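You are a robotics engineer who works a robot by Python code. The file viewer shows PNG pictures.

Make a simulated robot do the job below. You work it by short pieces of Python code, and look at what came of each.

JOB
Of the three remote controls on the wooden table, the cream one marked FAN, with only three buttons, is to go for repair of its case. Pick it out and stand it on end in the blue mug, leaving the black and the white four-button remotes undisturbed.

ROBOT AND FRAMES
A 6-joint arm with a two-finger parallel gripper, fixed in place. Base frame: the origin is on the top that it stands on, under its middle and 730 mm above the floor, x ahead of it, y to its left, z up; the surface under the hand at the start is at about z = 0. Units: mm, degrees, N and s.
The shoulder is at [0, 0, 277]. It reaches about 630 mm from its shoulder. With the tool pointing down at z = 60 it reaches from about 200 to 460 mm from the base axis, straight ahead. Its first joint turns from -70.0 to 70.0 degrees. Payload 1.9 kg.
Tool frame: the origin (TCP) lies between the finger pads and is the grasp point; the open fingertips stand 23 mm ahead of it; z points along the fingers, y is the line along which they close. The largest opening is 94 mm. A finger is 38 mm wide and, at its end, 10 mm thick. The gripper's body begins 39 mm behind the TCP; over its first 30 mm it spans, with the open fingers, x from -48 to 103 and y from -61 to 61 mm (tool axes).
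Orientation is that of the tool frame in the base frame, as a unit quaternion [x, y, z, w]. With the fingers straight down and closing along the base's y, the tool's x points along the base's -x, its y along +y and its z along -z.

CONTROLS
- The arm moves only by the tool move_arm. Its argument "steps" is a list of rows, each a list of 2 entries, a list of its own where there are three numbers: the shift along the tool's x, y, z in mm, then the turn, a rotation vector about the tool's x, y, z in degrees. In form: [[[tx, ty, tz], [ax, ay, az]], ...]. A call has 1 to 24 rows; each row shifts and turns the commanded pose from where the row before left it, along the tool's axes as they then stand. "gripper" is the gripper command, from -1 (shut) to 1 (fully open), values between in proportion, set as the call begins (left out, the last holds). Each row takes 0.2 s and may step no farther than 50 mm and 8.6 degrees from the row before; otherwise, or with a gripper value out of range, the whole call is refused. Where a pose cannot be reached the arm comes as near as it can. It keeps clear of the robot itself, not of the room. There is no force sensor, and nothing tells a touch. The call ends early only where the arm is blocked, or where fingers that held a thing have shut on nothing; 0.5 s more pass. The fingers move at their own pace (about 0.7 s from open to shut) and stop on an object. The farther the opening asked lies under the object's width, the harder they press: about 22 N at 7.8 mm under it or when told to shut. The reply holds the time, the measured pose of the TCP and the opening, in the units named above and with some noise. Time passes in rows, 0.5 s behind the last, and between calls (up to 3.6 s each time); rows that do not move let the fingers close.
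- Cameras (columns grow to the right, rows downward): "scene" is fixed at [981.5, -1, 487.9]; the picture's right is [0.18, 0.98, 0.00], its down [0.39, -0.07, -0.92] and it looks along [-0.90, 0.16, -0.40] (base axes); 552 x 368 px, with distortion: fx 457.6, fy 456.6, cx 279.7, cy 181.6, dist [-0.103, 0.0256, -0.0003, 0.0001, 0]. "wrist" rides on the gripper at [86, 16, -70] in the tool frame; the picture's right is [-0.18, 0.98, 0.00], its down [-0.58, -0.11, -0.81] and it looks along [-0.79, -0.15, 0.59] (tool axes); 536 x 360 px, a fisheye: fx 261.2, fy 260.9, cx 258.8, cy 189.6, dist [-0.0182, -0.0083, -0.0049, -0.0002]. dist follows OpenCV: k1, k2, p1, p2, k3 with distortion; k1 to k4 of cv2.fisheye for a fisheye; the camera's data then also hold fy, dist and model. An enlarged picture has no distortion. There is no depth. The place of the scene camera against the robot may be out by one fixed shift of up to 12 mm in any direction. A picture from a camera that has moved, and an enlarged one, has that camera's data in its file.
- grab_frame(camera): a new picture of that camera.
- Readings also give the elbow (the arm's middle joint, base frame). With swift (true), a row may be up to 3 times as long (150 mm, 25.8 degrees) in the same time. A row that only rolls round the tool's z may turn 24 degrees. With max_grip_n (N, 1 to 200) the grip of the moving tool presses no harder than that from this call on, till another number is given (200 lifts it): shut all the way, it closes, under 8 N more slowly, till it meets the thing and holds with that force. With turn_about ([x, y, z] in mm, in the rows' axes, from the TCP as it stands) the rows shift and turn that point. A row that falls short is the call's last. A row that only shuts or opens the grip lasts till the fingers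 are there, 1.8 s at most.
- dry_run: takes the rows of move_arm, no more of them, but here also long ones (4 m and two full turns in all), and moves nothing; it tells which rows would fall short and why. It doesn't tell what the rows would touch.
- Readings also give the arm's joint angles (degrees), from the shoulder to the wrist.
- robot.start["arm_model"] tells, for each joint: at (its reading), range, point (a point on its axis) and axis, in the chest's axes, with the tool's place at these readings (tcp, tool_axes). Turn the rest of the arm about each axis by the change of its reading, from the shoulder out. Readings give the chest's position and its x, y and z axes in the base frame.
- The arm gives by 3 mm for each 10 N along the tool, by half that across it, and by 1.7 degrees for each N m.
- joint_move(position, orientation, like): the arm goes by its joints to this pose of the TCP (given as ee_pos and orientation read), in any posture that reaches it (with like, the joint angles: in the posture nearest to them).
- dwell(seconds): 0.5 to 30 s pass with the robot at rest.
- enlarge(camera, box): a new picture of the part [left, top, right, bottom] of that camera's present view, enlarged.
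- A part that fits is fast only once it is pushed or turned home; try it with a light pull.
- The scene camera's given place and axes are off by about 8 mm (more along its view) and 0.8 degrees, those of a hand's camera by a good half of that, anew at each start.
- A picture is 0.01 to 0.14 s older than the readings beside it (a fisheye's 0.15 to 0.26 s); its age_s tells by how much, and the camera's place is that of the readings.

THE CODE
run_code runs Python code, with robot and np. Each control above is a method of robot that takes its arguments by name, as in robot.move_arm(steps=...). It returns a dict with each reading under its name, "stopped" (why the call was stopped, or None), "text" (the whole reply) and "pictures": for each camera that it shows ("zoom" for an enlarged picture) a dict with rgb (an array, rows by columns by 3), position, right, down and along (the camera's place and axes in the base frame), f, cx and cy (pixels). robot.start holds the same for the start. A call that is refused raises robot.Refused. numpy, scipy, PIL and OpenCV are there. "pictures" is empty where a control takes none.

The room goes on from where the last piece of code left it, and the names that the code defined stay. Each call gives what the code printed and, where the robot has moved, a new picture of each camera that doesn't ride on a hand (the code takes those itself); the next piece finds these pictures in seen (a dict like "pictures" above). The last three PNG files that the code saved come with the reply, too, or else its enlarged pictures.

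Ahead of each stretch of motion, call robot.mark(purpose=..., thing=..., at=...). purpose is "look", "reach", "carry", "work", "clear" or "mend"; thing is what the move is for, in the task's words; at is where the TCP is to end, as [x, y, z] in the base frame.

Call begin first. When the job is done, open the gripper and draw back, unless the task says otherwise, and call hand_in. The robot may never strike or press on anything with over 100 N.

Request:
begin()

```text
The code runs in /workdir/runs/start0.
clock: 0.0
ee_pos: [218.5, -58.5, 378.3]
orientation: [0.0, 1.0, 0.001, 0.001]
finger_gap: 94.0
joint angles: [15.2, -0.5, 0.0, 94.2, -32.6, 104.2, -47.9]
elbow: [18.2, -7.4, 536.6]
chest position: [0.1, -0.1, 276.5]
chest axes: [[1.0, 0.0002, 0.0], [-0.0002, 1.0, 0.0], [0.0, 0.0, 1.0]]
at 0 s; pictures: scene
```

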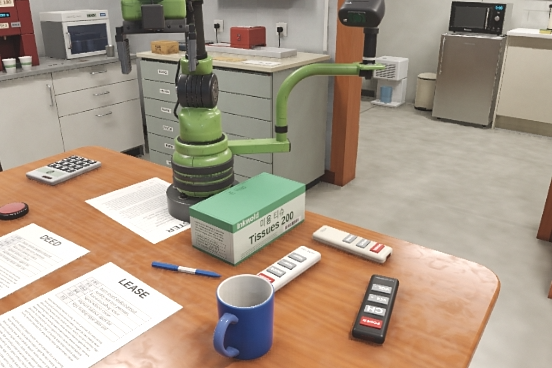

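```python
from PIL import Image
import pprint
s=robot.start
for k,v in s.items():
    if k!='pictures': print(k, v)
for k,v in s['pictures'].items():
    print(k,{a:b for a,b in v.items() if a!='rgb'})
w=robot.grab_frame(camera='wrist')
print({a:b for a,b in w['pictures']['wrist'].items() if a!='rgb'})
Image.fromarray(w['pictures']['wrist']['rgb']).resize((1072,720),Image.LANCZOS).save('w0.png')
z=robot.enlarge(camera='scene',box=[190,200,430,360])
print({a:b for a,b in z['pictures']['zoom'].items() if a!='rgb'}, z['pictures']['zoom']['rgb'].shape)
Image.fromarray(z['pictures']['zoom']['rgb']).save('z0.png')
z1=robot.enlarge(camera='scene',box=[305,210,400,273])
Image.fromarray(z1['pictures']['zoom']['rgb']).save('z1.png')
```

```text
stopped None
text clock: 0.0
ee_pos: [218.5, -58.5, 378.3]
orientation: [0.0, 1.0, 0.001, 0.001]
finger_gap: 94.0
joint angles: [15.2, -0.5, 0.0, 94.2, -32.6, 104.2, -47.9]
elbow: [18.2, -7.4, 536.6]
chest position: [0.1, -0.1, 276.5]
chest axes: [[1.0, 0.0002, 0.0], [-0.0002, 1.0, 0.0], [0.0, 0.0, 1.0]]
clock 0.0
ee_pos [218.5, -58.5, 378.3]
orientation [0.0, 1.0, 0.001, 0.001]
finger_gap 94.0
joint angles [15.2, -0.5, 0.0, 94.2, -32.6, 104.2, -47.9]
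elbow [18.2, -7.4, 536.6]
chest position [0.1, -0.1, 276.5]
chest axes [[1.0, 0.0002, 0.0], [-0.0002, 1.0, 0.0], [0.0, 0.0, 1.0]]
arm_model {'at': [15.21, -0.52, 0.0, 94.2, -32.58, 104.22, -47.93], 'range': [[-68.0, 68.0], [-84.0, 118.0], [0.0, 0.0], [2.0, 147.0], [-164.0, 164.0], [-164.0, 164.0], [-172.0, 172.0]], 'point': [[0.0, 0.0, -107.0], [0.0, 0.0, 0.0], [-0.7, 0.2, 77.3], [21.2, -5.8, 257.8], [85.1, -23.1, 278.0], [217.6, -59.2, 269.1], [217.8, -59.1, 209.1]], 'axis': [[0.0, 0.0, -1.0], [0.2624, 0.965, 0.0], [0.0, 0.0, 0.0], [0.2624, 0.965, 0.0], [0.963, -0.2619, -0.0641], [0.6443, 0.581, -0.4973], [0.0026, 0.0021, -1.0]], 'slides': [False, False, False, False, False, False, False], 'tcp': [218.1, -58.8, 102.1], 'tool_axes': [[-1.0, 0.0003, -0.0026], [0.0003, 1.0, 0.002], [0.0026, 0.0021, -1.0]]}
scene {'position': array([981.5,  -1. , 487.9]), 'right': array([0.1751, 0.9846, 0.    ]), 'down': array([ 0.3919, -0.0697, -0.9174]), 'along': array([-0.9032,  0.1606, -0.3981]), 'f': 457.6, 'cx': 279.7, 'cy': 181.6, 'fy': 456.6, 'dist': array([-1.03e-01,  2.56e-02, -3.00e-04,  1.00e-04,  0.00e+00]), 'model': 'radial', 'age_s': 0.048}
wrist {'position': array([132.3, -42.4, 448.4]), 'right': array([0.1857, 0.9826, 0.0015]), 'down': array([ 0.5782, -0.1105,  0.8084]), 'along': array([ 0.7945, -0.1493, -0.5887]), 'f': 261.2, 'cx': 258.8, 'cy': 189.6, 'fy': 260.9, 'dist': array([-0.0182, -0.0083, -0.0049, -0.0002]), 'model': 'fisheye', 'age_s': 0.217}
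{'position': array([132.3, -42.4, 448.4]), 'right': array([0.1857, 0.9826, 0.0015]), 'down': array([ 0.5782, -0.1105,  0.8084]), 'along': array([ 0.7945, -0.1493, -0.5887]), 'f': 261.2, 'cx': 258.8, 'cy': 189.6, 'fy': 260.9, 'dist': array([-0.0182, -0.0083, -0.0049, -0.0002]), 'model': 'fisheye', 'age_s': 0.217}
{'position': array([981.5,  -1. , 487.9]), 'right': array([0.1751, 0.9846, 0.    ]), 'down': array([ 0.3919, -0.0697, -0.9174]), 'along': array([-0.9032,  0.1606, -0.3981]), 'f': 1027.4, 'cx': 205.3, 'cy': -40.9, 'age_s': 0.048} (372, 552, 3)
at 0 s; pictures: w0.png, z0.png, z1.png
```

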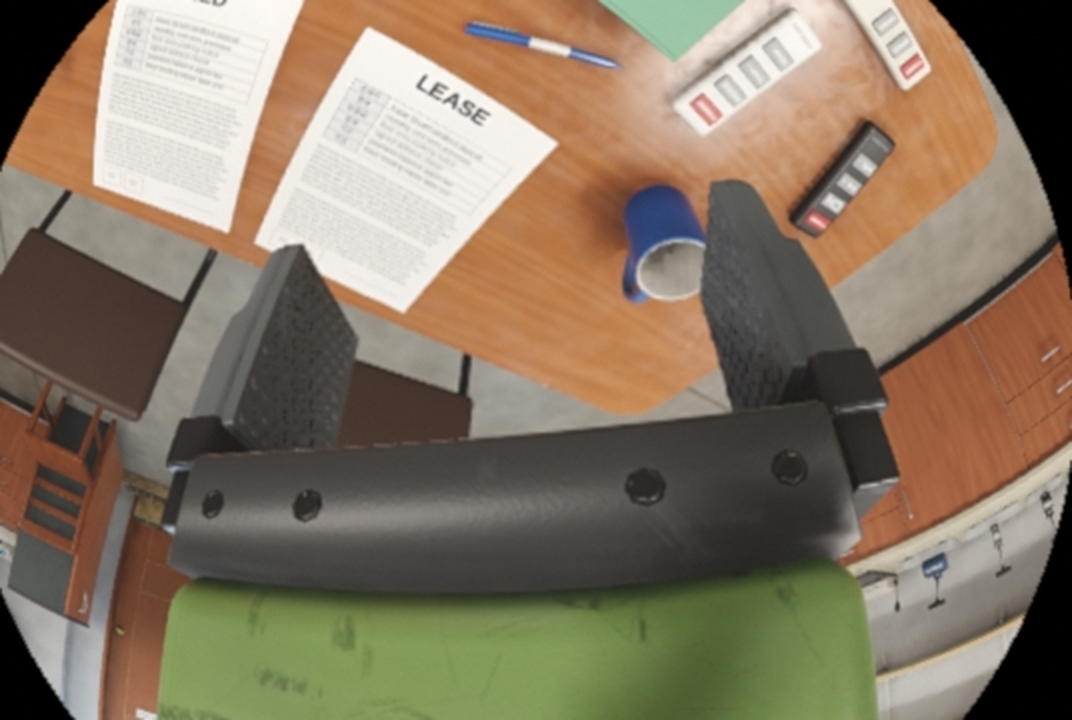

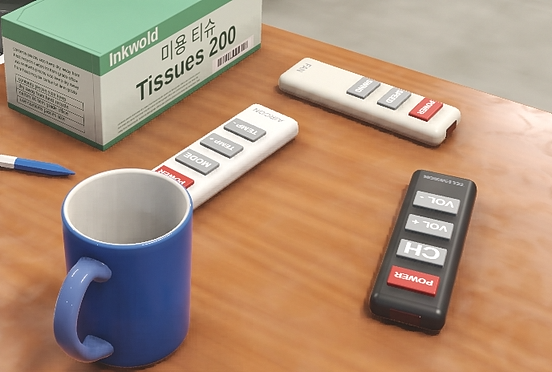

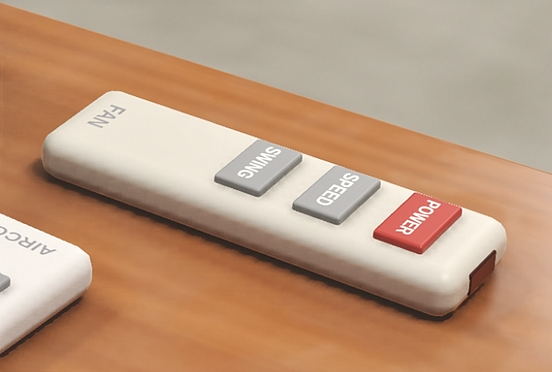

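```python
import cv2
from scipy.spatial.transform import Rotation as R
def ray(p,u,v):
    m=p.get('model')
    K=np.array([[p['f'],0,p['cx']],[0,p.get('fy',p['f']),p['cy']],[0,0,1]])
    pt=np.array([[[u,v]]],float)
    if m=='fisheye':
        x,y=cv2.fisheye.undistortPoints(pt,K,np.array(p['dist'],float))[0,0]
    elif m=='radial':
        x,y=cv2.undistortPoints(pt,K,np.array(p['dist'],float))[0,0]
    else:
        x,y=(u-p['cx'])/p['f'],(v-p['cy'])/p['f']
    d=x*np.array(p['right'])+y*np.array(p['down'])+np.array(p['along'])
    return np.array(p['position'],float),d/np.linalg.norm(d)
def onz(p,u,v,z=0):
    o,d=ray(p,u,v); return o+d*(z-o[2])/d[2]
def proj(p,P):
    P=np.atleast_2d(np.array(P,float))-p['position']
    c=np.stack([P@p['right'],P@p['down'],P@p['along']],1)
    K=np.array([[p['f'],0,p['cx']],[0,p.get('fy',p['f']),p['cy']],[0,0,1]])
    m=p.get('model')
    if m=='fisheye':
        return cv2.fisheye.projectPoints(c[None],np.zeros(3),np.zeros(3),K,np.array(p['dist'],float))[0][0]
    if m=='radial':
        return cv2.projectPoints(c,np.zeros(3),np.zeros(3),K,np.array(p['dist'],float))[0][:,0]
    return c[:,:2]/c[:,2:]*p['f']+[p['cx'],p['cy']]
def tri(*a):
    A=np.zeros((3,3));b=np.zeros(3)
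    rs=[ray(*x) for x in a]
    for o,d in rs:
        M=np.eye(3)-np.outer(d,d);A+=M;b+=M@o
    P=np.linalg.solve(A,b)
    return P,[round(float(np.linalg.norm(np.cross(P-o,d))),1) for o,d in rs]
def zoom(cam,box,name=None,k=2):
    p=robot.enlarge(camera=cam,box=box)['pictures']['zoom']
    if name:
        im=Image.fromarray(p['rgb']); im.resize((im.width*k,im.height*k),Image.LANCZOS).save(name)
    return p
np.set_printoptions(precision=1,suppress=True)
zr=zoom('scene',[305,210,400,273],'zr.png')
zm=zoom('scene',[180,268,324,364],'zm.png')
zw=zoom('wrist',[290,0,510,165],'zw.png')
for p in (zr,zm,zw): print({a:b for a,b in p.items() if a!='rgb'},p['rgb'].shape)
```

```text
{'position': array([981.5,  -1. , 487.9]), 'right': array([0.2, 1. , 0. ]), 'down': array([ 0.4, -0.1, -0.9]), 'along': array([-0.9,  0.2, -0.4]), 'f': 2622.6, 'cx': -145.2, 'cy': -161.3, 'age_s': 0.048} (372, 552, 3)
{'position': array([981.5,  -1. , 487.9]), 'right': array([0.2, 1. , 0. ]), 'down': array([ 0.4, -0.1, -0.9]), 'along': array([-0.9,  0.2, -0.4]), 'f': 1704.7, 'cx': 381.8, 'cy': -323.9, 'age_s': 0.048} (372, 552, 3)
{'position': array([132.3, -42.4, 448.4]), 'right': array([0.2, 1. , 0. ]), 'down': array([ 0.6, -0.1,  0.8]), 'along': array([ 0.8, -0.1, -0.6]), 'f': 261.5, 'cx': -25.0, 'cy': 560.6, 'age_s': 0.217} (536, 536, 3)
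at 0 s; pictures: zr.png, zm.png, zw.png
```

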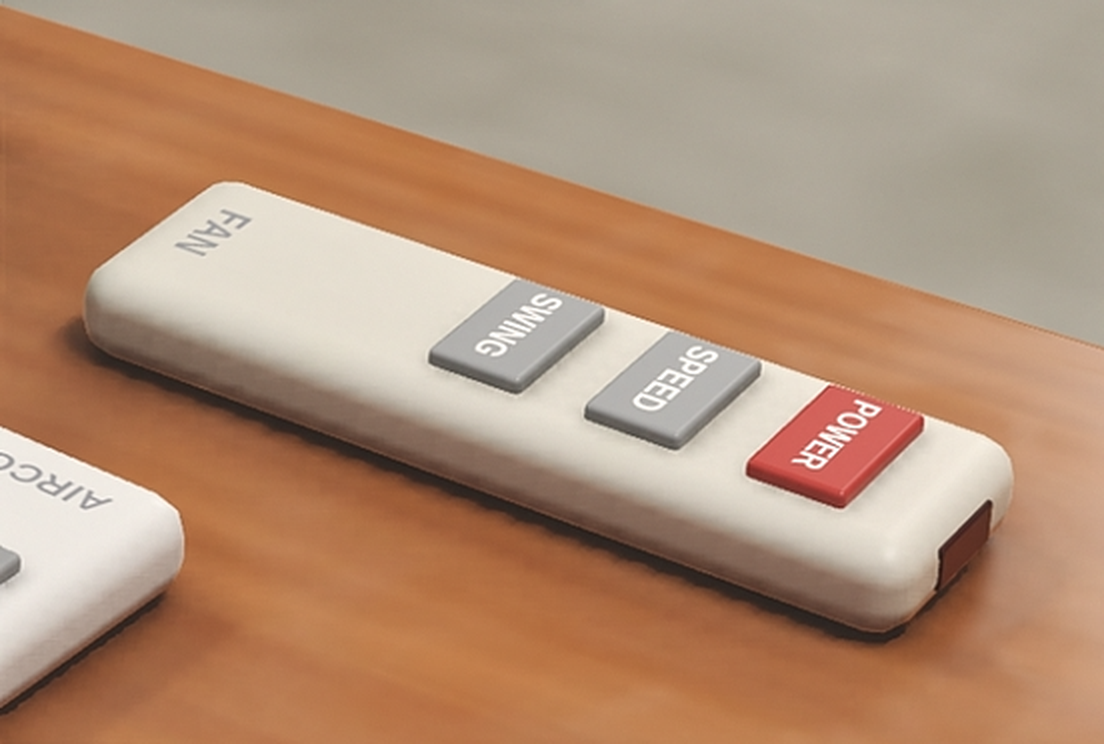

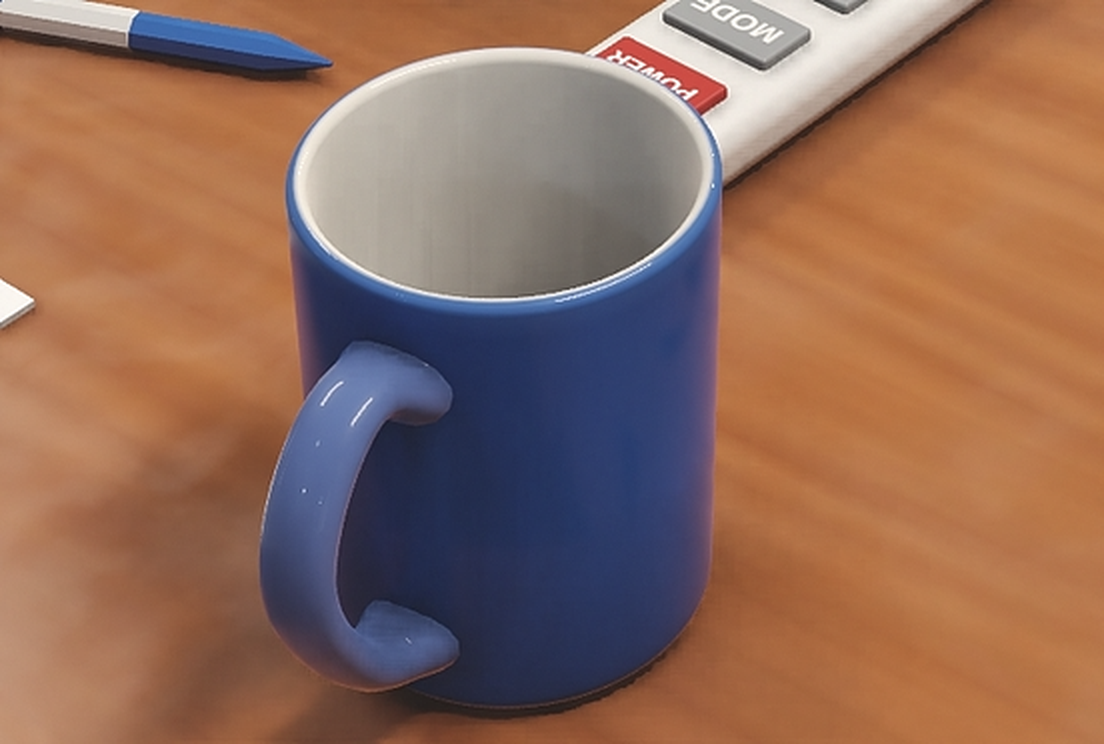

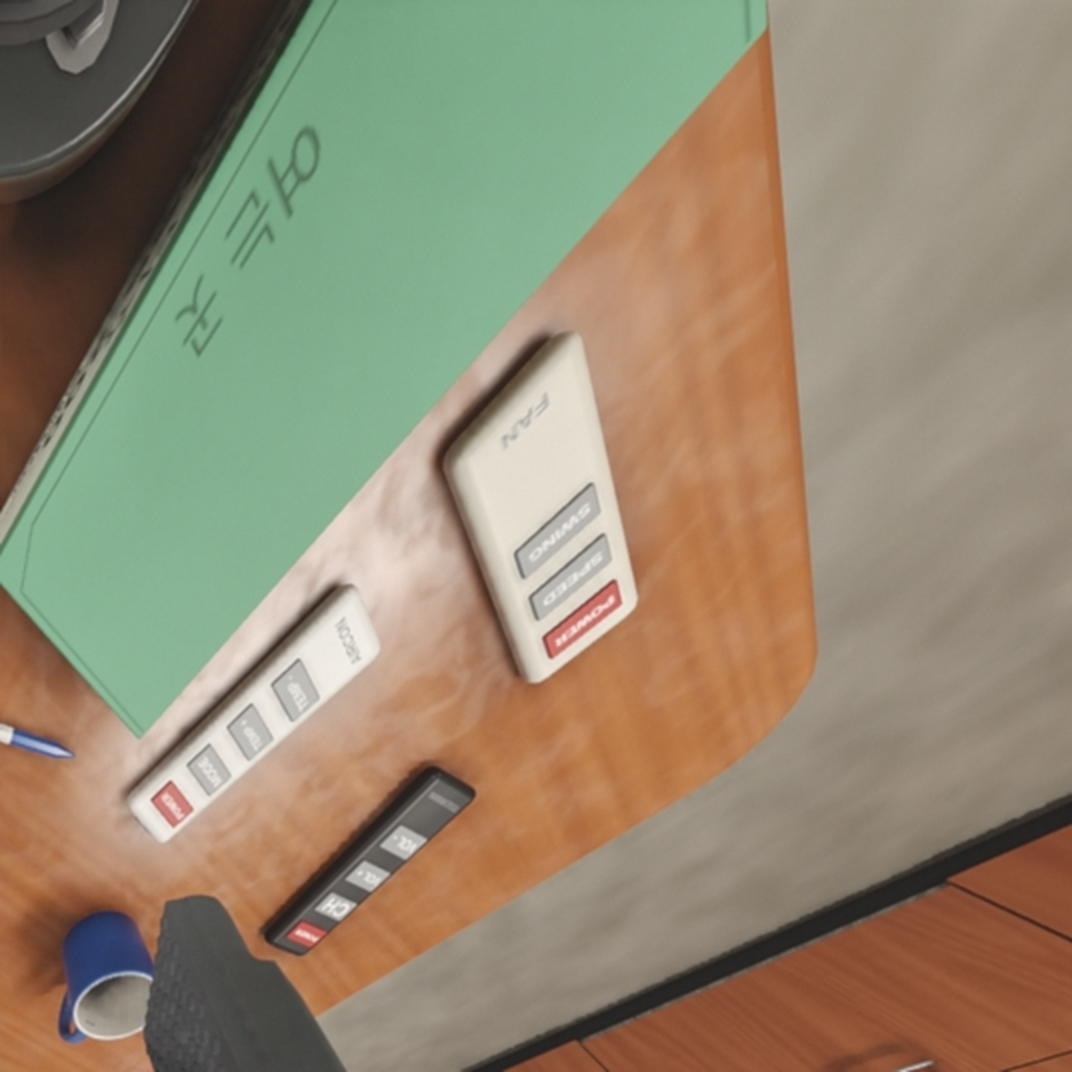

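```python
def h(p,u,v): return (p,(u+.5)/2-.5,(v+.5)/2-.5)
pairs={'sw1':((517,277),(594,484)),'sw2':((604,308),(599,516)),'sw3':((520,380),(522,578)),'sw4':((429,349),(516,551)),
'p1':((829,384),(617,580)),'p2':((923,415),(622,603)),'p3':((843,494),(549,659)),'p4':((747,460),(544,638)),'FAN A':((213,232),(526,422))}
for k,(a,b) in pairs.items():
    print(k,tri(h(zr,*a),h(zw,*b)),onz(*h(zr,*a),21),onz(*h(zw,*b),21))
print('pen tip',tri(h(zm,332,64),h(zw,74,756)))
print('scene base corners',[onz(*h(zr,*a),2) for a in [(90,345),(885,637)]])
print('wrist corners',[onz(*h(zw,*a),12) for a in [(574,325),(443,455),(530,690),(640,605)]])
print('white',[onz(*h(zw,*a),12) for a in [(350,580),(383,650),(163,845),(126,800)]])
print('black',[onz(*h(zw,*a),12) for a in [(432,764),(478,792),(303,957),(264,938)]])
sc=s['pictures']['scene']
print('box',[onz(sc,*a) for a in [(235,265),(192,247),(305,220)]])
zw2=zoom('wrist',[300,85,365,158],'zw2.png')
zw3=zoom('wrist',[415,0,475,55],'zw3.png')
zb=zoom('scene',[175,165,335,271],'zb.png')
for p in (zw2,zw3): print({a:b for a,b in p.items() if a!='rgb'},p['rgb'].shape)
```

```text
sw1 (array([217.7, 278.4,  26. ]), [0.0, 0.0]) [209.5 281.3  21. ] [218.7 282.2  21. ]
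sw2 (array([230.8, 289.7,  26. ]), [0.1, 0.1]) [222.5 293.   21. ] [232.  293.5  21. ]
sw3 (array([250.1, 267.5,  24.7]), [1.1, 1.1]) [243.2 270.9  21. ] [251.  268.8  21. ]
sw4 (array([237.3, 256. ,  25. ]), [0.4, 0.4]) [230.6 258.6  21. ] [238.3 258.3  21. ]
p1 (array([260.7, 319.2,  25.5]), [0.1, 0.1]) [253.7 322.4  21. ] [262. 323.  21.]
p2 (array([272.5, 330.9,  24.9]), [0.5, 0.5]) [266.  334.3  21. ] [273.7 333.7  21. ]
p3 (array([293.7, 308.1,  24.7]), [1.1, 1.1]) [287.1 311.9  21. ] [294.9 309.7  21. ]
p4 (array([281.5, 296.6,  25.4]), [0.5, 0.5]) [274.3 300.   21. ] [283.  299.6  21. ]
FAN A (array([189.6, 231.5,  24.3]), [0.5, 0.5]) [184.5 232.6  21. ] [190.  234.2  21. ]
pen tip (array([297.3,  17.3,  10. ]), [1.1, 1.1])
scene base corners [array([188. , 209.5,   2. ]), array([301.1, 315.3,   2. ])]
wrist corners [array([164.7, 243.3,  12. ]), array([195. , 204.9,  12. ]), array([314.3, 316.2,  12. ]), array([279.7, 353. ,  12. ])]
white [array([235.7, 176.8,  12. ]), array([273.7, 210.5,  12. ]), array([374.6,  90.1,  12. ]), array([333.8,  57.5,  12. ])]
black [array([350.5, 275.6,  12. ]), array([377.9, 320.2,  12. ]), array([514.5, 241.4,  12. ]), array([484.1, 197.1,  12. ])]
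box [array([250.7,  43.1,   0. ]), array([171.4, -37.1,   0. ]), array([ 98.2, 213.8,   0. ])]
{'position': array([132.3, -42.4, 448.4]), 'right': array([0.2, 1. , 0. ]), 'down': array([ 0.6, -0.1,  0.8]), 'along': array([ 0.8, -0.1, -0.6]), 'f': 1612.0, 'cx': -232.9, 'cy': 733.6, 'age_s': 0.217} (536, 536, 3)
{'position': array([132.3, -42.4, 448.4]), 'right': array([0.2, 1. , 0. ]), 'down': array([ 0.6, -0.1,  0.8]), 'along': array([ 0.8, -0.1, -0.6]), 'f': 365.2, 'cx': -247.4, 'cy': 783.0, 'age_s': 0.217} (536, 536, 3)
at 0 s; pictures: zw2.png, zw3.png, zb.png
```

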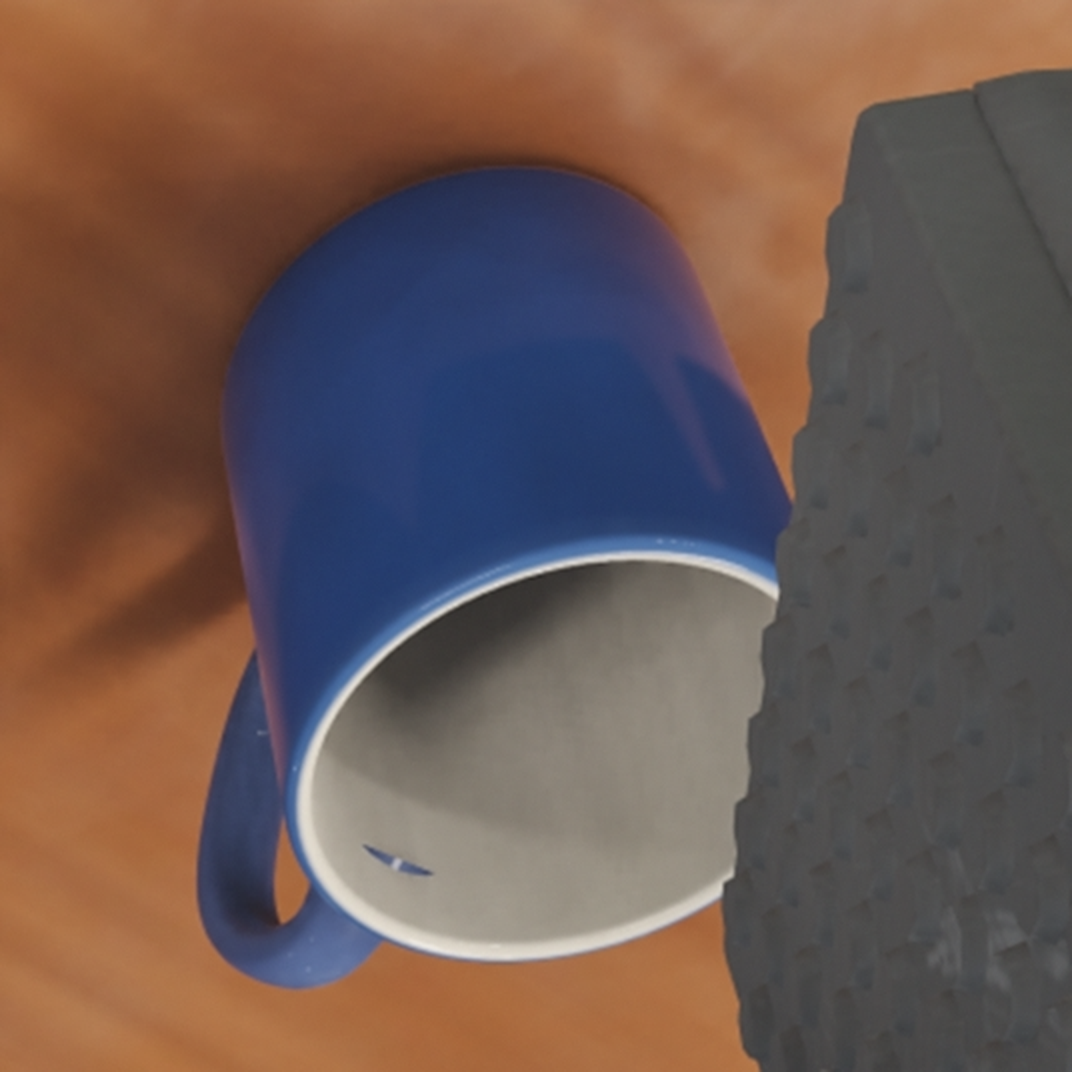

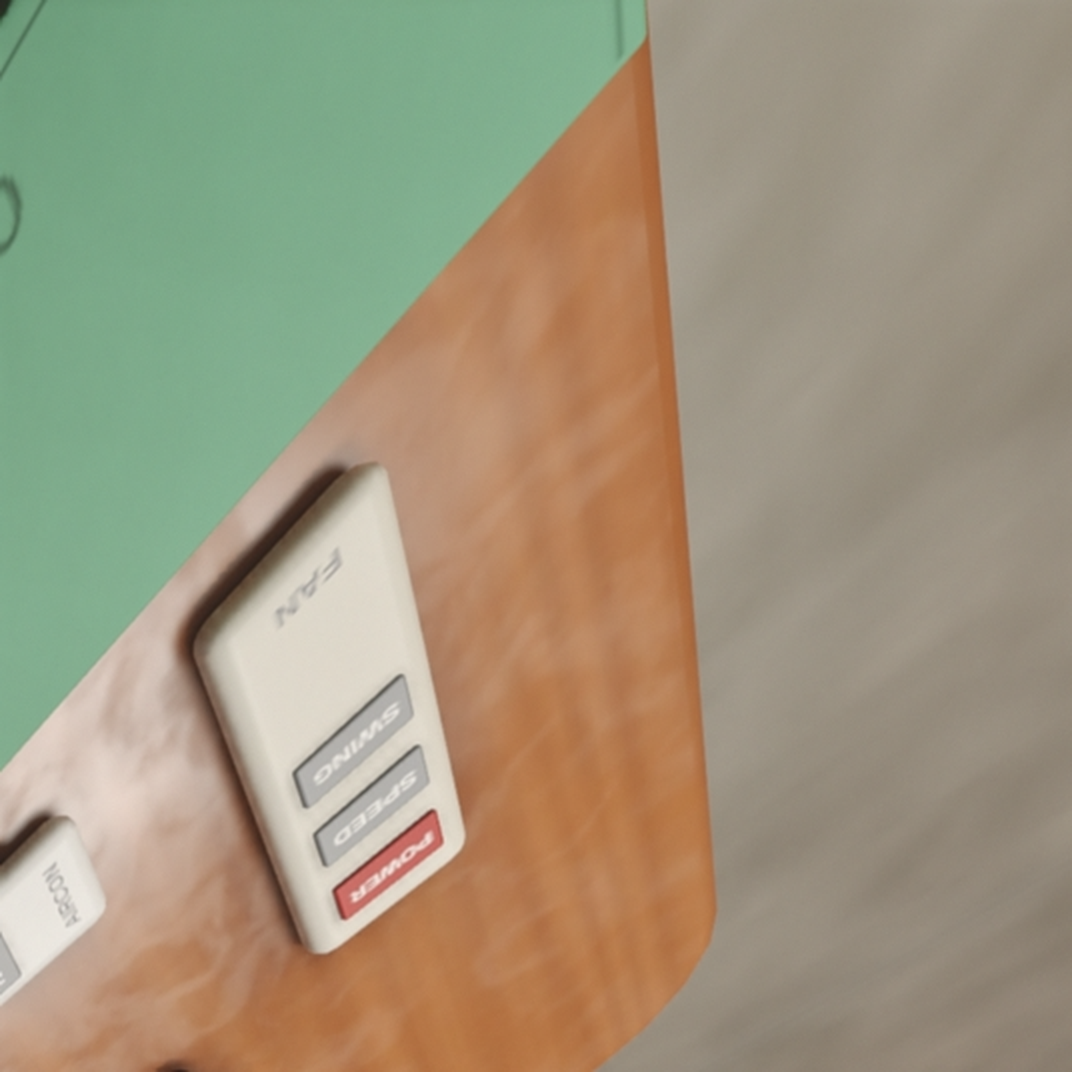

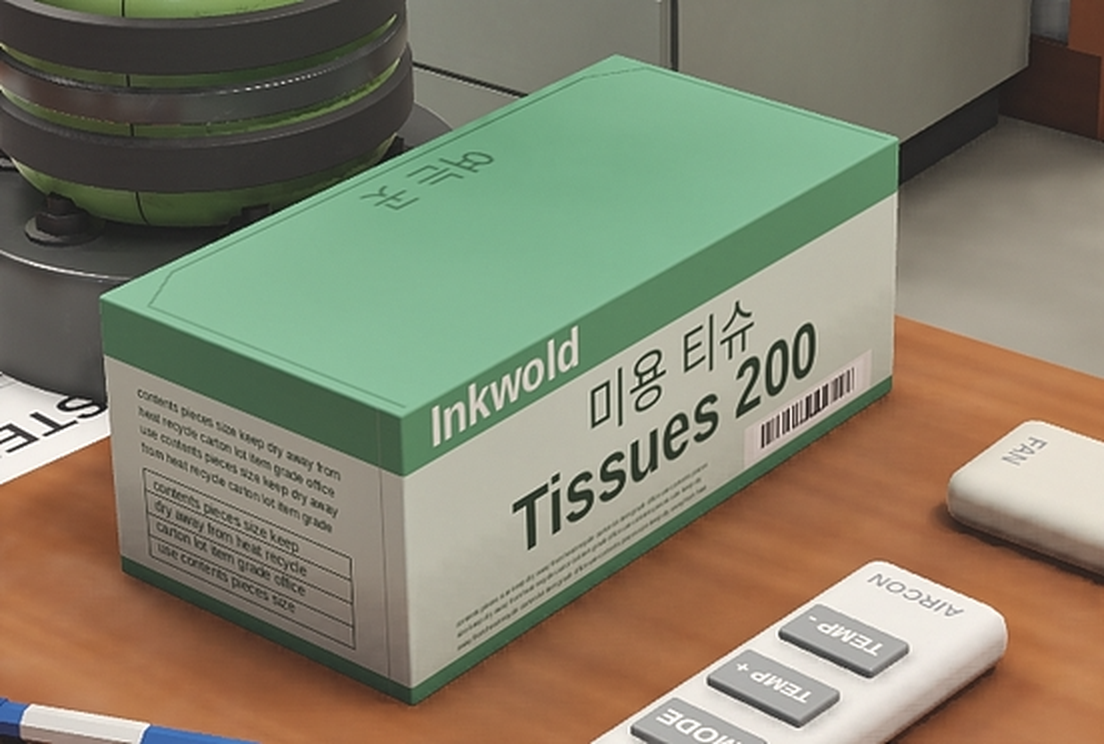

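```python
from scipy.optimize import least_squares
rs_=[(294,195),(330,255),(400,289),(500,302),(600,286),(680,237),(714,170),(680,95),(600,56),(510,47),(420,62),(330,110)]
rw_=[(298,800),(330,712),(400,638),(500,579),(630,551),(720,560),(778,586),(320,880),(400,944),(500,960),(600,945),(700,907)]
def res(x):
    return [np.linalg.norm(onz(*h(p,*a),x[2])[:2]-x[:2])-x[3] for p,L in ((zm,rs_),(zw2,rw_)) for a in L]
r=least_squares(res,[460,50,95,38]);print('rim',r.x,np.round(r.fun,1))
bs=[(420,700),(500,709),(560,703),(630,677),(690,625)]
bw=[(240,340),(300,255),(400,190),(500,166),(600,178),(660,220)]
def res2(x):
    return [np.linalg.norm(onz(*h(p,*a),x[2])[:2]-x[:2])-x[3] for p,L in ((zm,bs),(zw2,bw)) for a in L]
r2=least_squares(res2,[460,50,5,38]);print('base',r2.x,np.round(r2.fun,1))
print('box corner',tri(h(zb,403,417),h(zw,140,739)),tri(h(zb,897,138),h(zw,768,30)))
print([onz(*h(zb,*a),86) for a in [(403,417),(897,138),(617,55),(100,297)]])
print([onz(*h(zb,*a),4) for a in [(413,705),(890,392),(123,570)]])
```

```text
rim [464.8  43.3 100.2  37.9] [ 1.7  1.5  0.6  0.1  0.4 -0.2 -0.3  0.1  0.1  0.   0.4  1.4 -1.1 -1.3
 -1.2 -0.4  0.1  0.3  0.3 -1.1 -0.4 -0.4 -0.6  0.1]
base [466.3  43.7   6.9  36.6] [ 2.1  0.2 -0.4 -0.9 -0.9 -0.8 -0.7 -0.3  0.1  0.9  0.8]
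box corner (array([263.9,  43. ,  94.4]), [0.9, 0.9]) (array([113.4, 208.3,  95.3]), [0.4, 0.4])
[array([249.,  43.,  86.]), array([ 93.4, 212.8,  86. ]), array([  8.8, 135.2,  86. ]), array([163.3, -36.2,  86. ])]
[array([261.3,  41.4,   4. ]), array([110.5, 208.4,   4. ]), array([177.4, -36. ,   4. ])]
at 0 s; pictures: none, as the robot has not moved
```

```python
zh=zoom('scene',[100,0,220,80],'zh.png')
am=s['arm_model']; q0=np.array(am['at']); rng=np.array(am['range']); PT=np.array(am['point']); AX=np.array(am['axis']); CH=np.array(s['chest position'])
idx=[0,1,3,4,5,6]
def fk(q,full=False):
    Rm=np.eye(3); t=np.zeros(3); pts=[]
    for i in idx:
        pts.append(Rm@PT[i]+t+CH)
        a=AX[i]/np.linalg.norm(AX[i]); Ri=R.from_rotvec(a*np.radians(q[i]-q0[i])).as_matrix()
        t=t+Rm@(PT[i]-Ri@PT[i]); Rm=Rm@Ri
    p=Rm@np.array(am['tcp'])+t+CH; M=Rm@np.array(am['tool_axes']).T
    return (p,M,pts) if full else (p,M)
def ik(p,M,qs):
    def f(x):
        q=np.zeros(7);q[idx]=x;pp,MM=fk(q)
        return np.r_[pp-p,200*R.from_matrix(MM@M.T).as_rotvec()]
    r=least_squares(f,np.clip(np.array(qs)[idx],rng[idx,0]+.01,rng[idx,1]-.01),bounds=(rng[idx,0],rng[idx,1]))
    q=np.zeros(7);q[idx]=r.x;return q,np.linalg.norm(r.fun)
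def ori(az,pitch):
    # pitch: 0 = straight down, 90 = pointing horizontally to azimuth az; camera (tool +x) inward/below
    u=np.array([np.cos(np.radians(az)),np.sin(np.radians(az)),0]);k=np.array([0,0,1.]);c,sn=np.cos(np.radians(pitch)),np.sin(np.radians(pitch))
    zt=u*sn-k*c; yt=np.cross(k,u); return np.stack([np.cross(yt,zt),yt,zt],1)
for th in (0,-5,-8,-10,-12):
    for zz in (27,100):
        print(th,zz,ik(np.array([278,316,zz]),ori(43.4,th),[-48,60,0,50,-30,90,-30]))
for az in (5,25,43):
  for pit in (70,80,90):
    for zz in (138,260):
        q,e=ik(np.array([460,40,zz]),ori(az,pit),[0,30,0,100,-30,-30,-30]); q2,e2=ik(np.array([460,40,zz]),ori(az,pit),[0,30,0,100,100,50,-120])
        print(az,pit,zz,q,round(e,1),q2,round(e2,1))
```

```text
0 27 (array([-48.7,  76.3,   0. ,  56.6, -14.6,  55. ,  -9.3]), np.float64(3.9275399251620785e-12))
0 100 (array([-48.7,  64.3,   0. ,  61.6, -17.1,  63.3, -11.9]), np.float64(1.480356709035515e-13))
-5 27 (array([-48.5,  80.7,   0. ,  45.8, -18.4,  68.7, -14.1]), np.float64(3.8237397357357256e-13))
-5 100 (array([-48.5,  68.5,   0. ,  52. , -20.9,  76. , -16.5]), np.float64(5.445126726696844e-11))
-8 27 (array([-48.4,  84.4,   0. ,  37.1, -21.5,  78.5, -17.6]), np.float64(1.6238057464818587e-13))
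-8 100 (array([-48.4,  71.7,   0. ,  45. , -23.8,  84.6, -19.8]), np.float64(3.7067553485713585e-12))
-10 27 (array([-48.3,  87.9,   0. ,  29.1, -24.4,  86.8, -20.7]), np.float64(5.379826729948501e-13))
-10 100 (array([-48.3,  74.2,   0. ,  39.4, -26.1,  91.1, -22.4]), np.float64(1.912469919302949e-13))
-12 27 (array([-48.3,  95.3,   0. ,  12.3, -30.5, 101.6, -26.8]), np.float64(0.6856647011926834))
-12 100 (array([-48.3,  77.4,   0. ,  32.3, -29.2,  98.8, -25.6]), np.float64(2.0381823589929396e-13))
5 70 138 [ -4.9  59.5   0.  107.2  18.1 -66.4  18.2] 0.0 [   0.8   56.4    0.    99.5  146.    46.  -172. ] 50.1
5 70 260 [ -4.9  35.9   0.  109.9  10.7 -41.6  10.8] 0.0 [  -1.1   35.     0.   106.1  153.3   33.4 -172. ] 24.3
5 80 138 [ -4.9  64.9   0.  106.7  24.6 -85.   24.6] 0.0 [   2.4   59.5    0.    97.3  141.2   55.3 -172. ] 70.6
5 80 260 [ -4.9  39.9   0.  113.2  16.7 -62.2  16.8] 0.0 [   0.9   37.1    0.   106.8  146.7   45.2 -172. ] 42.9
5 90 138 [  -4.9   71.     0.   103.6   31.7 -102.1   31.7] 0.0 [   3.6   63.6    0.    93.2  137.2   64.  -172. ] 91.3
5 90 260 [ -4.9  45.3   0.  114.   23.4 -82.   23.5] 0.0 [   2.6   39.6    0.   105.7  141.7   55.1 -172. ] 63.2
25 70 138 [  4.7  60.7   0.  102.4 -16.7 -65.1  27.8] 0.0 [   6.3   59.7    0.    96.4  119.5   55.9 -172. ] 24.4
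25 70 260 [  4.7  38.    0.  105.1 -34.  -46.8  39.7] 0.0 [   4.7   38.     0.   105.1  121.6   46.9 -164.8] 0.0
25 80 138 [  5.4  65.9   0.  101.7  -8.6 -82.2  30.3] 0.0 [   8.1   63.9    0.    91.8  114.5   65.2 -172. ] 43.9
25 80 260 [  5.4  41.9   0.  108.1 -20.1 -64.3  35.5] 0.0 [   6.3   41.2    0.   105.5  121.1   60.1 -172. ] 11.5
25 90 138 [  5.7  71.9   0.   98.5  -1.  -98.2  34.9] 0.0 [   9.5   69.5    0.    84.7  110.3   74.4 -172. ] 62.8
25 90 260 [  5.7  47.    0.  108.8  -9.5 -82.1  36.5] 0.0 [   7.8   44.7    0.   102.2  116.9   69.2 -172. ] 32.6
43 70 138 [ 11.   64.1   0.   90.3 -47.  -66.7  42.9] 0.0 [  11.1   64.1    0.    89.6   95.6   66.2 -172. ] 2.4
43 70 260 [ 11.   43.4   0.   93.1 -61.7 -59.7  61.8] 0.0 [  11.    43.4    0.    93.1   86.2   59.7 -150.3] 0.0
43 80 138 [ 12.   69.1   0.   89.  -37.3 -80.7  42.2] 0.0 [  12.5   69.2    0.    82.9   91.5   75.9 -172. ] 19.6
43 80 260 [ 12.   46.9   0.   95.6 -47.  -72.   54.7] 0.0 [  12.    46.9    0.    95.6   93.    72.  -165.3] 0.0
43 90 138 [ 12.3  74.8   0.   85.6 -28.5 -94.5  44.8] 0.0 [  13.4   76.     0.    73.5   88.5   85.8 -172. ] 35.4
43 90 260 [ 12.3  51.5   0.   96.1 -34.8 -85.8  52.5] 0.0 [  12.6   51.3    0.    93.6   93.6   83.3 -172. ] 9.3
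at 0 s; pictures: zh.png
```

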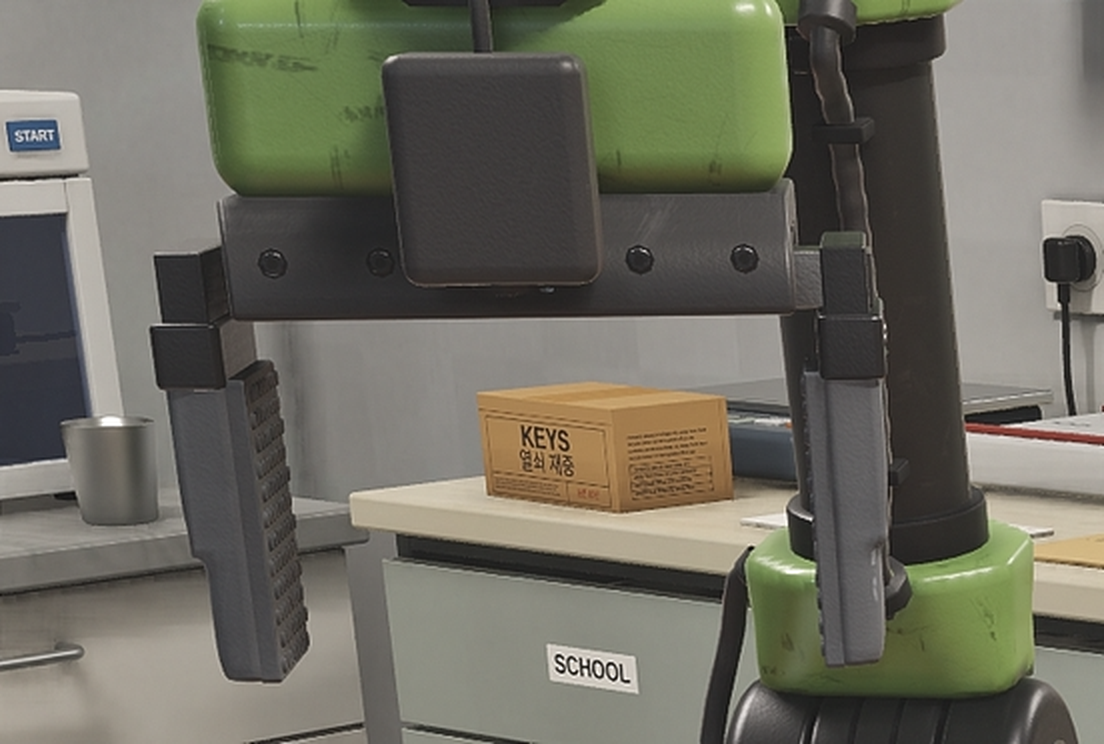

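```python
zs=zoom('scene',[150,0,420,180],'zs.png')
zs2=zoom('scene',[210,100,310,166],'zs2.png')
for z_ in (100,120,140,160): print(z_,onz(sc,230,146,z_),onz(sc,281,146,z_))
o,d=ray(sc,362,12)
for x in (-200,-100,0,100,200): print(o+d*(x-o[0])/d[0])
# fingertips vs scene camera
print(proj(zh,[[218.5,-58.5-47,378.3-23],[218.5,-58.5+47,378.3-23]])*2)
```

```text
100 [-150.7   69.   100. ] [-127.2  199.6  100. ]
120 [-92.4  65.4 120. ] [-70.  189.2 120. ]
140 [-34.   61.8 140. ] [-12.8 178.9 140. ]
160 [ 24.4  58.2 160. ] [ 44.3 168.5 160. ]
[-200.   424.5  428.2]
[-100.   388.5  433.3]
[  0.  352.5 438.3]
[100.  316.5 443.4]
[200.  280.5 448.4]
[[321.3 702.1]
 [847.4 685.9]]
at 0 s; pictures: zs.png, zs2.png
```

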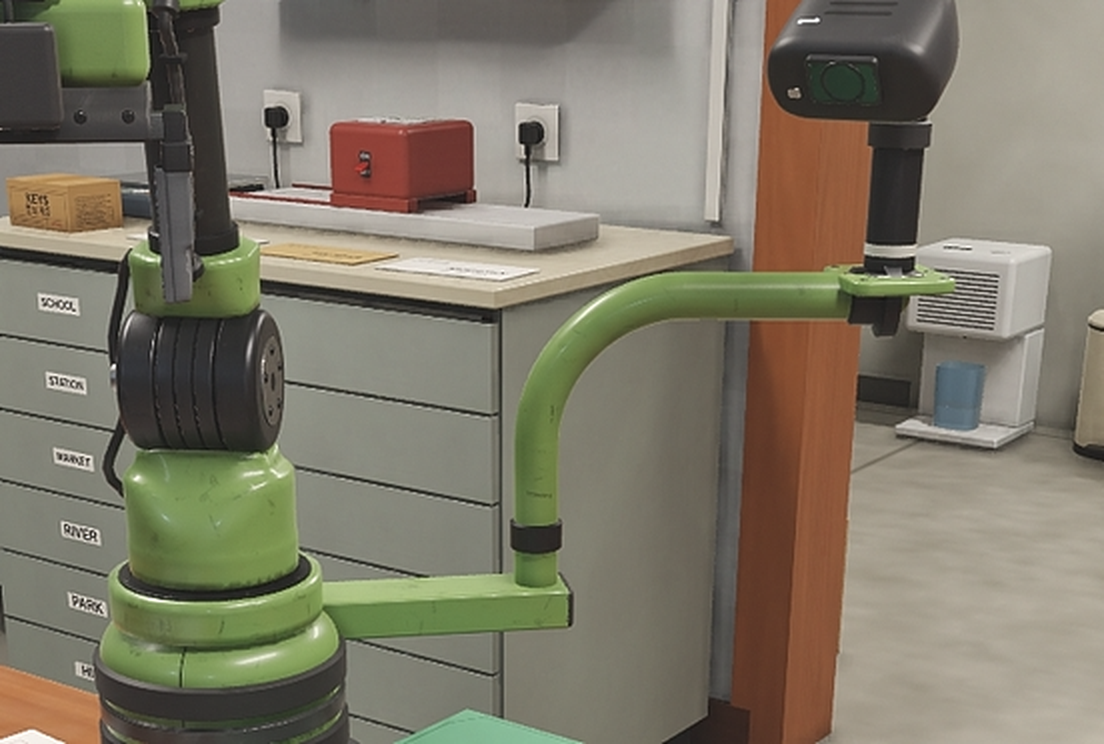

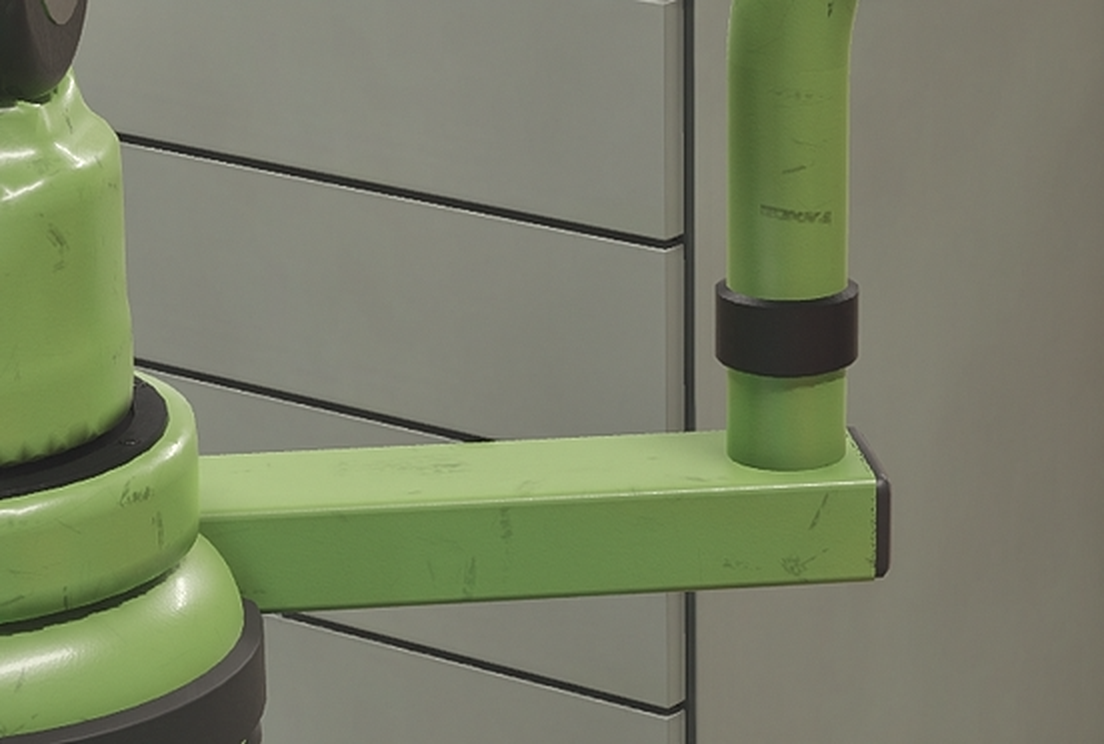

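```python
from scipy.spatial.transform import Slerp
def pose(r): return np.array(r['ee_pos'],float),R.from_quat(r['orientation']).as_matrix()
def rows(p,M,path):
    out=[]
    for p2,M2 in path:
        out.append([(M.T@(p2-p)).tolist(),np.degrees(R.from_matrix(M.T@M2).as_rotvec()).tolist()]);p,M=p2,M2
    return out
def ease(n,k=0.6):
    t=np.arange(1,n+1)/n; return (1-k)*t+k*(3*t*t-2*t**3)
def bez(P,t):
    P=[np.array(a,float) for a in P]
    while len(P)>1: P=[a*(1-t)+b*t for a,b in zip(P,P[1:])]
    return P[0]
def slerp(M,M2,t): return M@R.from_rotvec(R.from_matrix(M.T@M2).as_rotvec()*t).as_matrix()
def mx(rw): return max(np.linalg.norm(a[0]) for a in rw),max(np.linalg.norm(a[1]) for a in rw)
p,M=pose(s)
Mg=ori(43.4,-7); G=np.array([276.,315.,28.]); pre=G-75*Mg[:,2]
path=[(bez([p,[300,60,350],pre-130*Mg[:,2]+[0,-40,0],pre],t),slerp(M,Mg,t)) for t in ease(16)]
rw=rows(p,M,path);print(mx(rw))
d=robot.dry_run(steps=rw);print(d['text'])
```

```text
(np.float64(44.48762741428882), np.float64(3.558752873752084))
every row is in reach
at 0 s; pictures: scene
```

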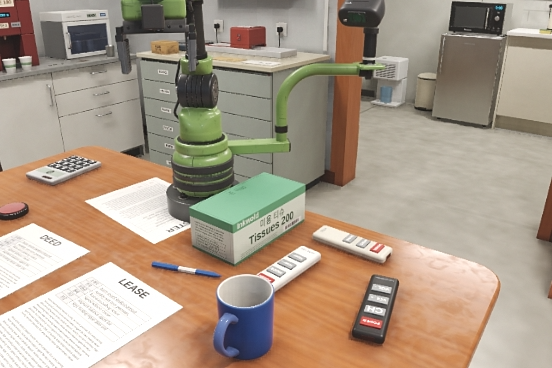

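```python
robot.mark(purpose='reach',thing='cream FAN remote',at=G.tolist())
r1=robot.move_arm(steps=rw,gripper=0.55);print(r1['text'])
w1=robot.grab_frame(camera='wrist')['pictures']['wrist']
Image.fromarray(w1['rgb']).resize((1072,720),Image.LANCZOS).save('w1.png')
zw4=zoom('wrist',[170,0,350,150],'zw4.png')
zs4=zoom('scene',[270,110,480,280],'zs4.png')
```

```text
clock: 3.8
ee_pos: [282.0, 321.1, 104.3]
orientation: [-0.37, 0.927, -0.025, -0.055]
finger_gap: 72.9
joint angles: [-48.5, 72.6, 0.0, 41.9, -24.7, 86.1, -20.0]
elbow: [168.1, 189.6, 331.3]
joints allow a turn about the tool's z of: [190.0, -150.0]
chest position: [0.1, -0.1, 276.5]
chest axes: [[1.0, 0.0, 0.0], [0.0, 1.0, 0.0], [0.0, 0.0, 1.0]]
at 4 s; pictures: scene, w1.png, zw4.png, zs4.png
```

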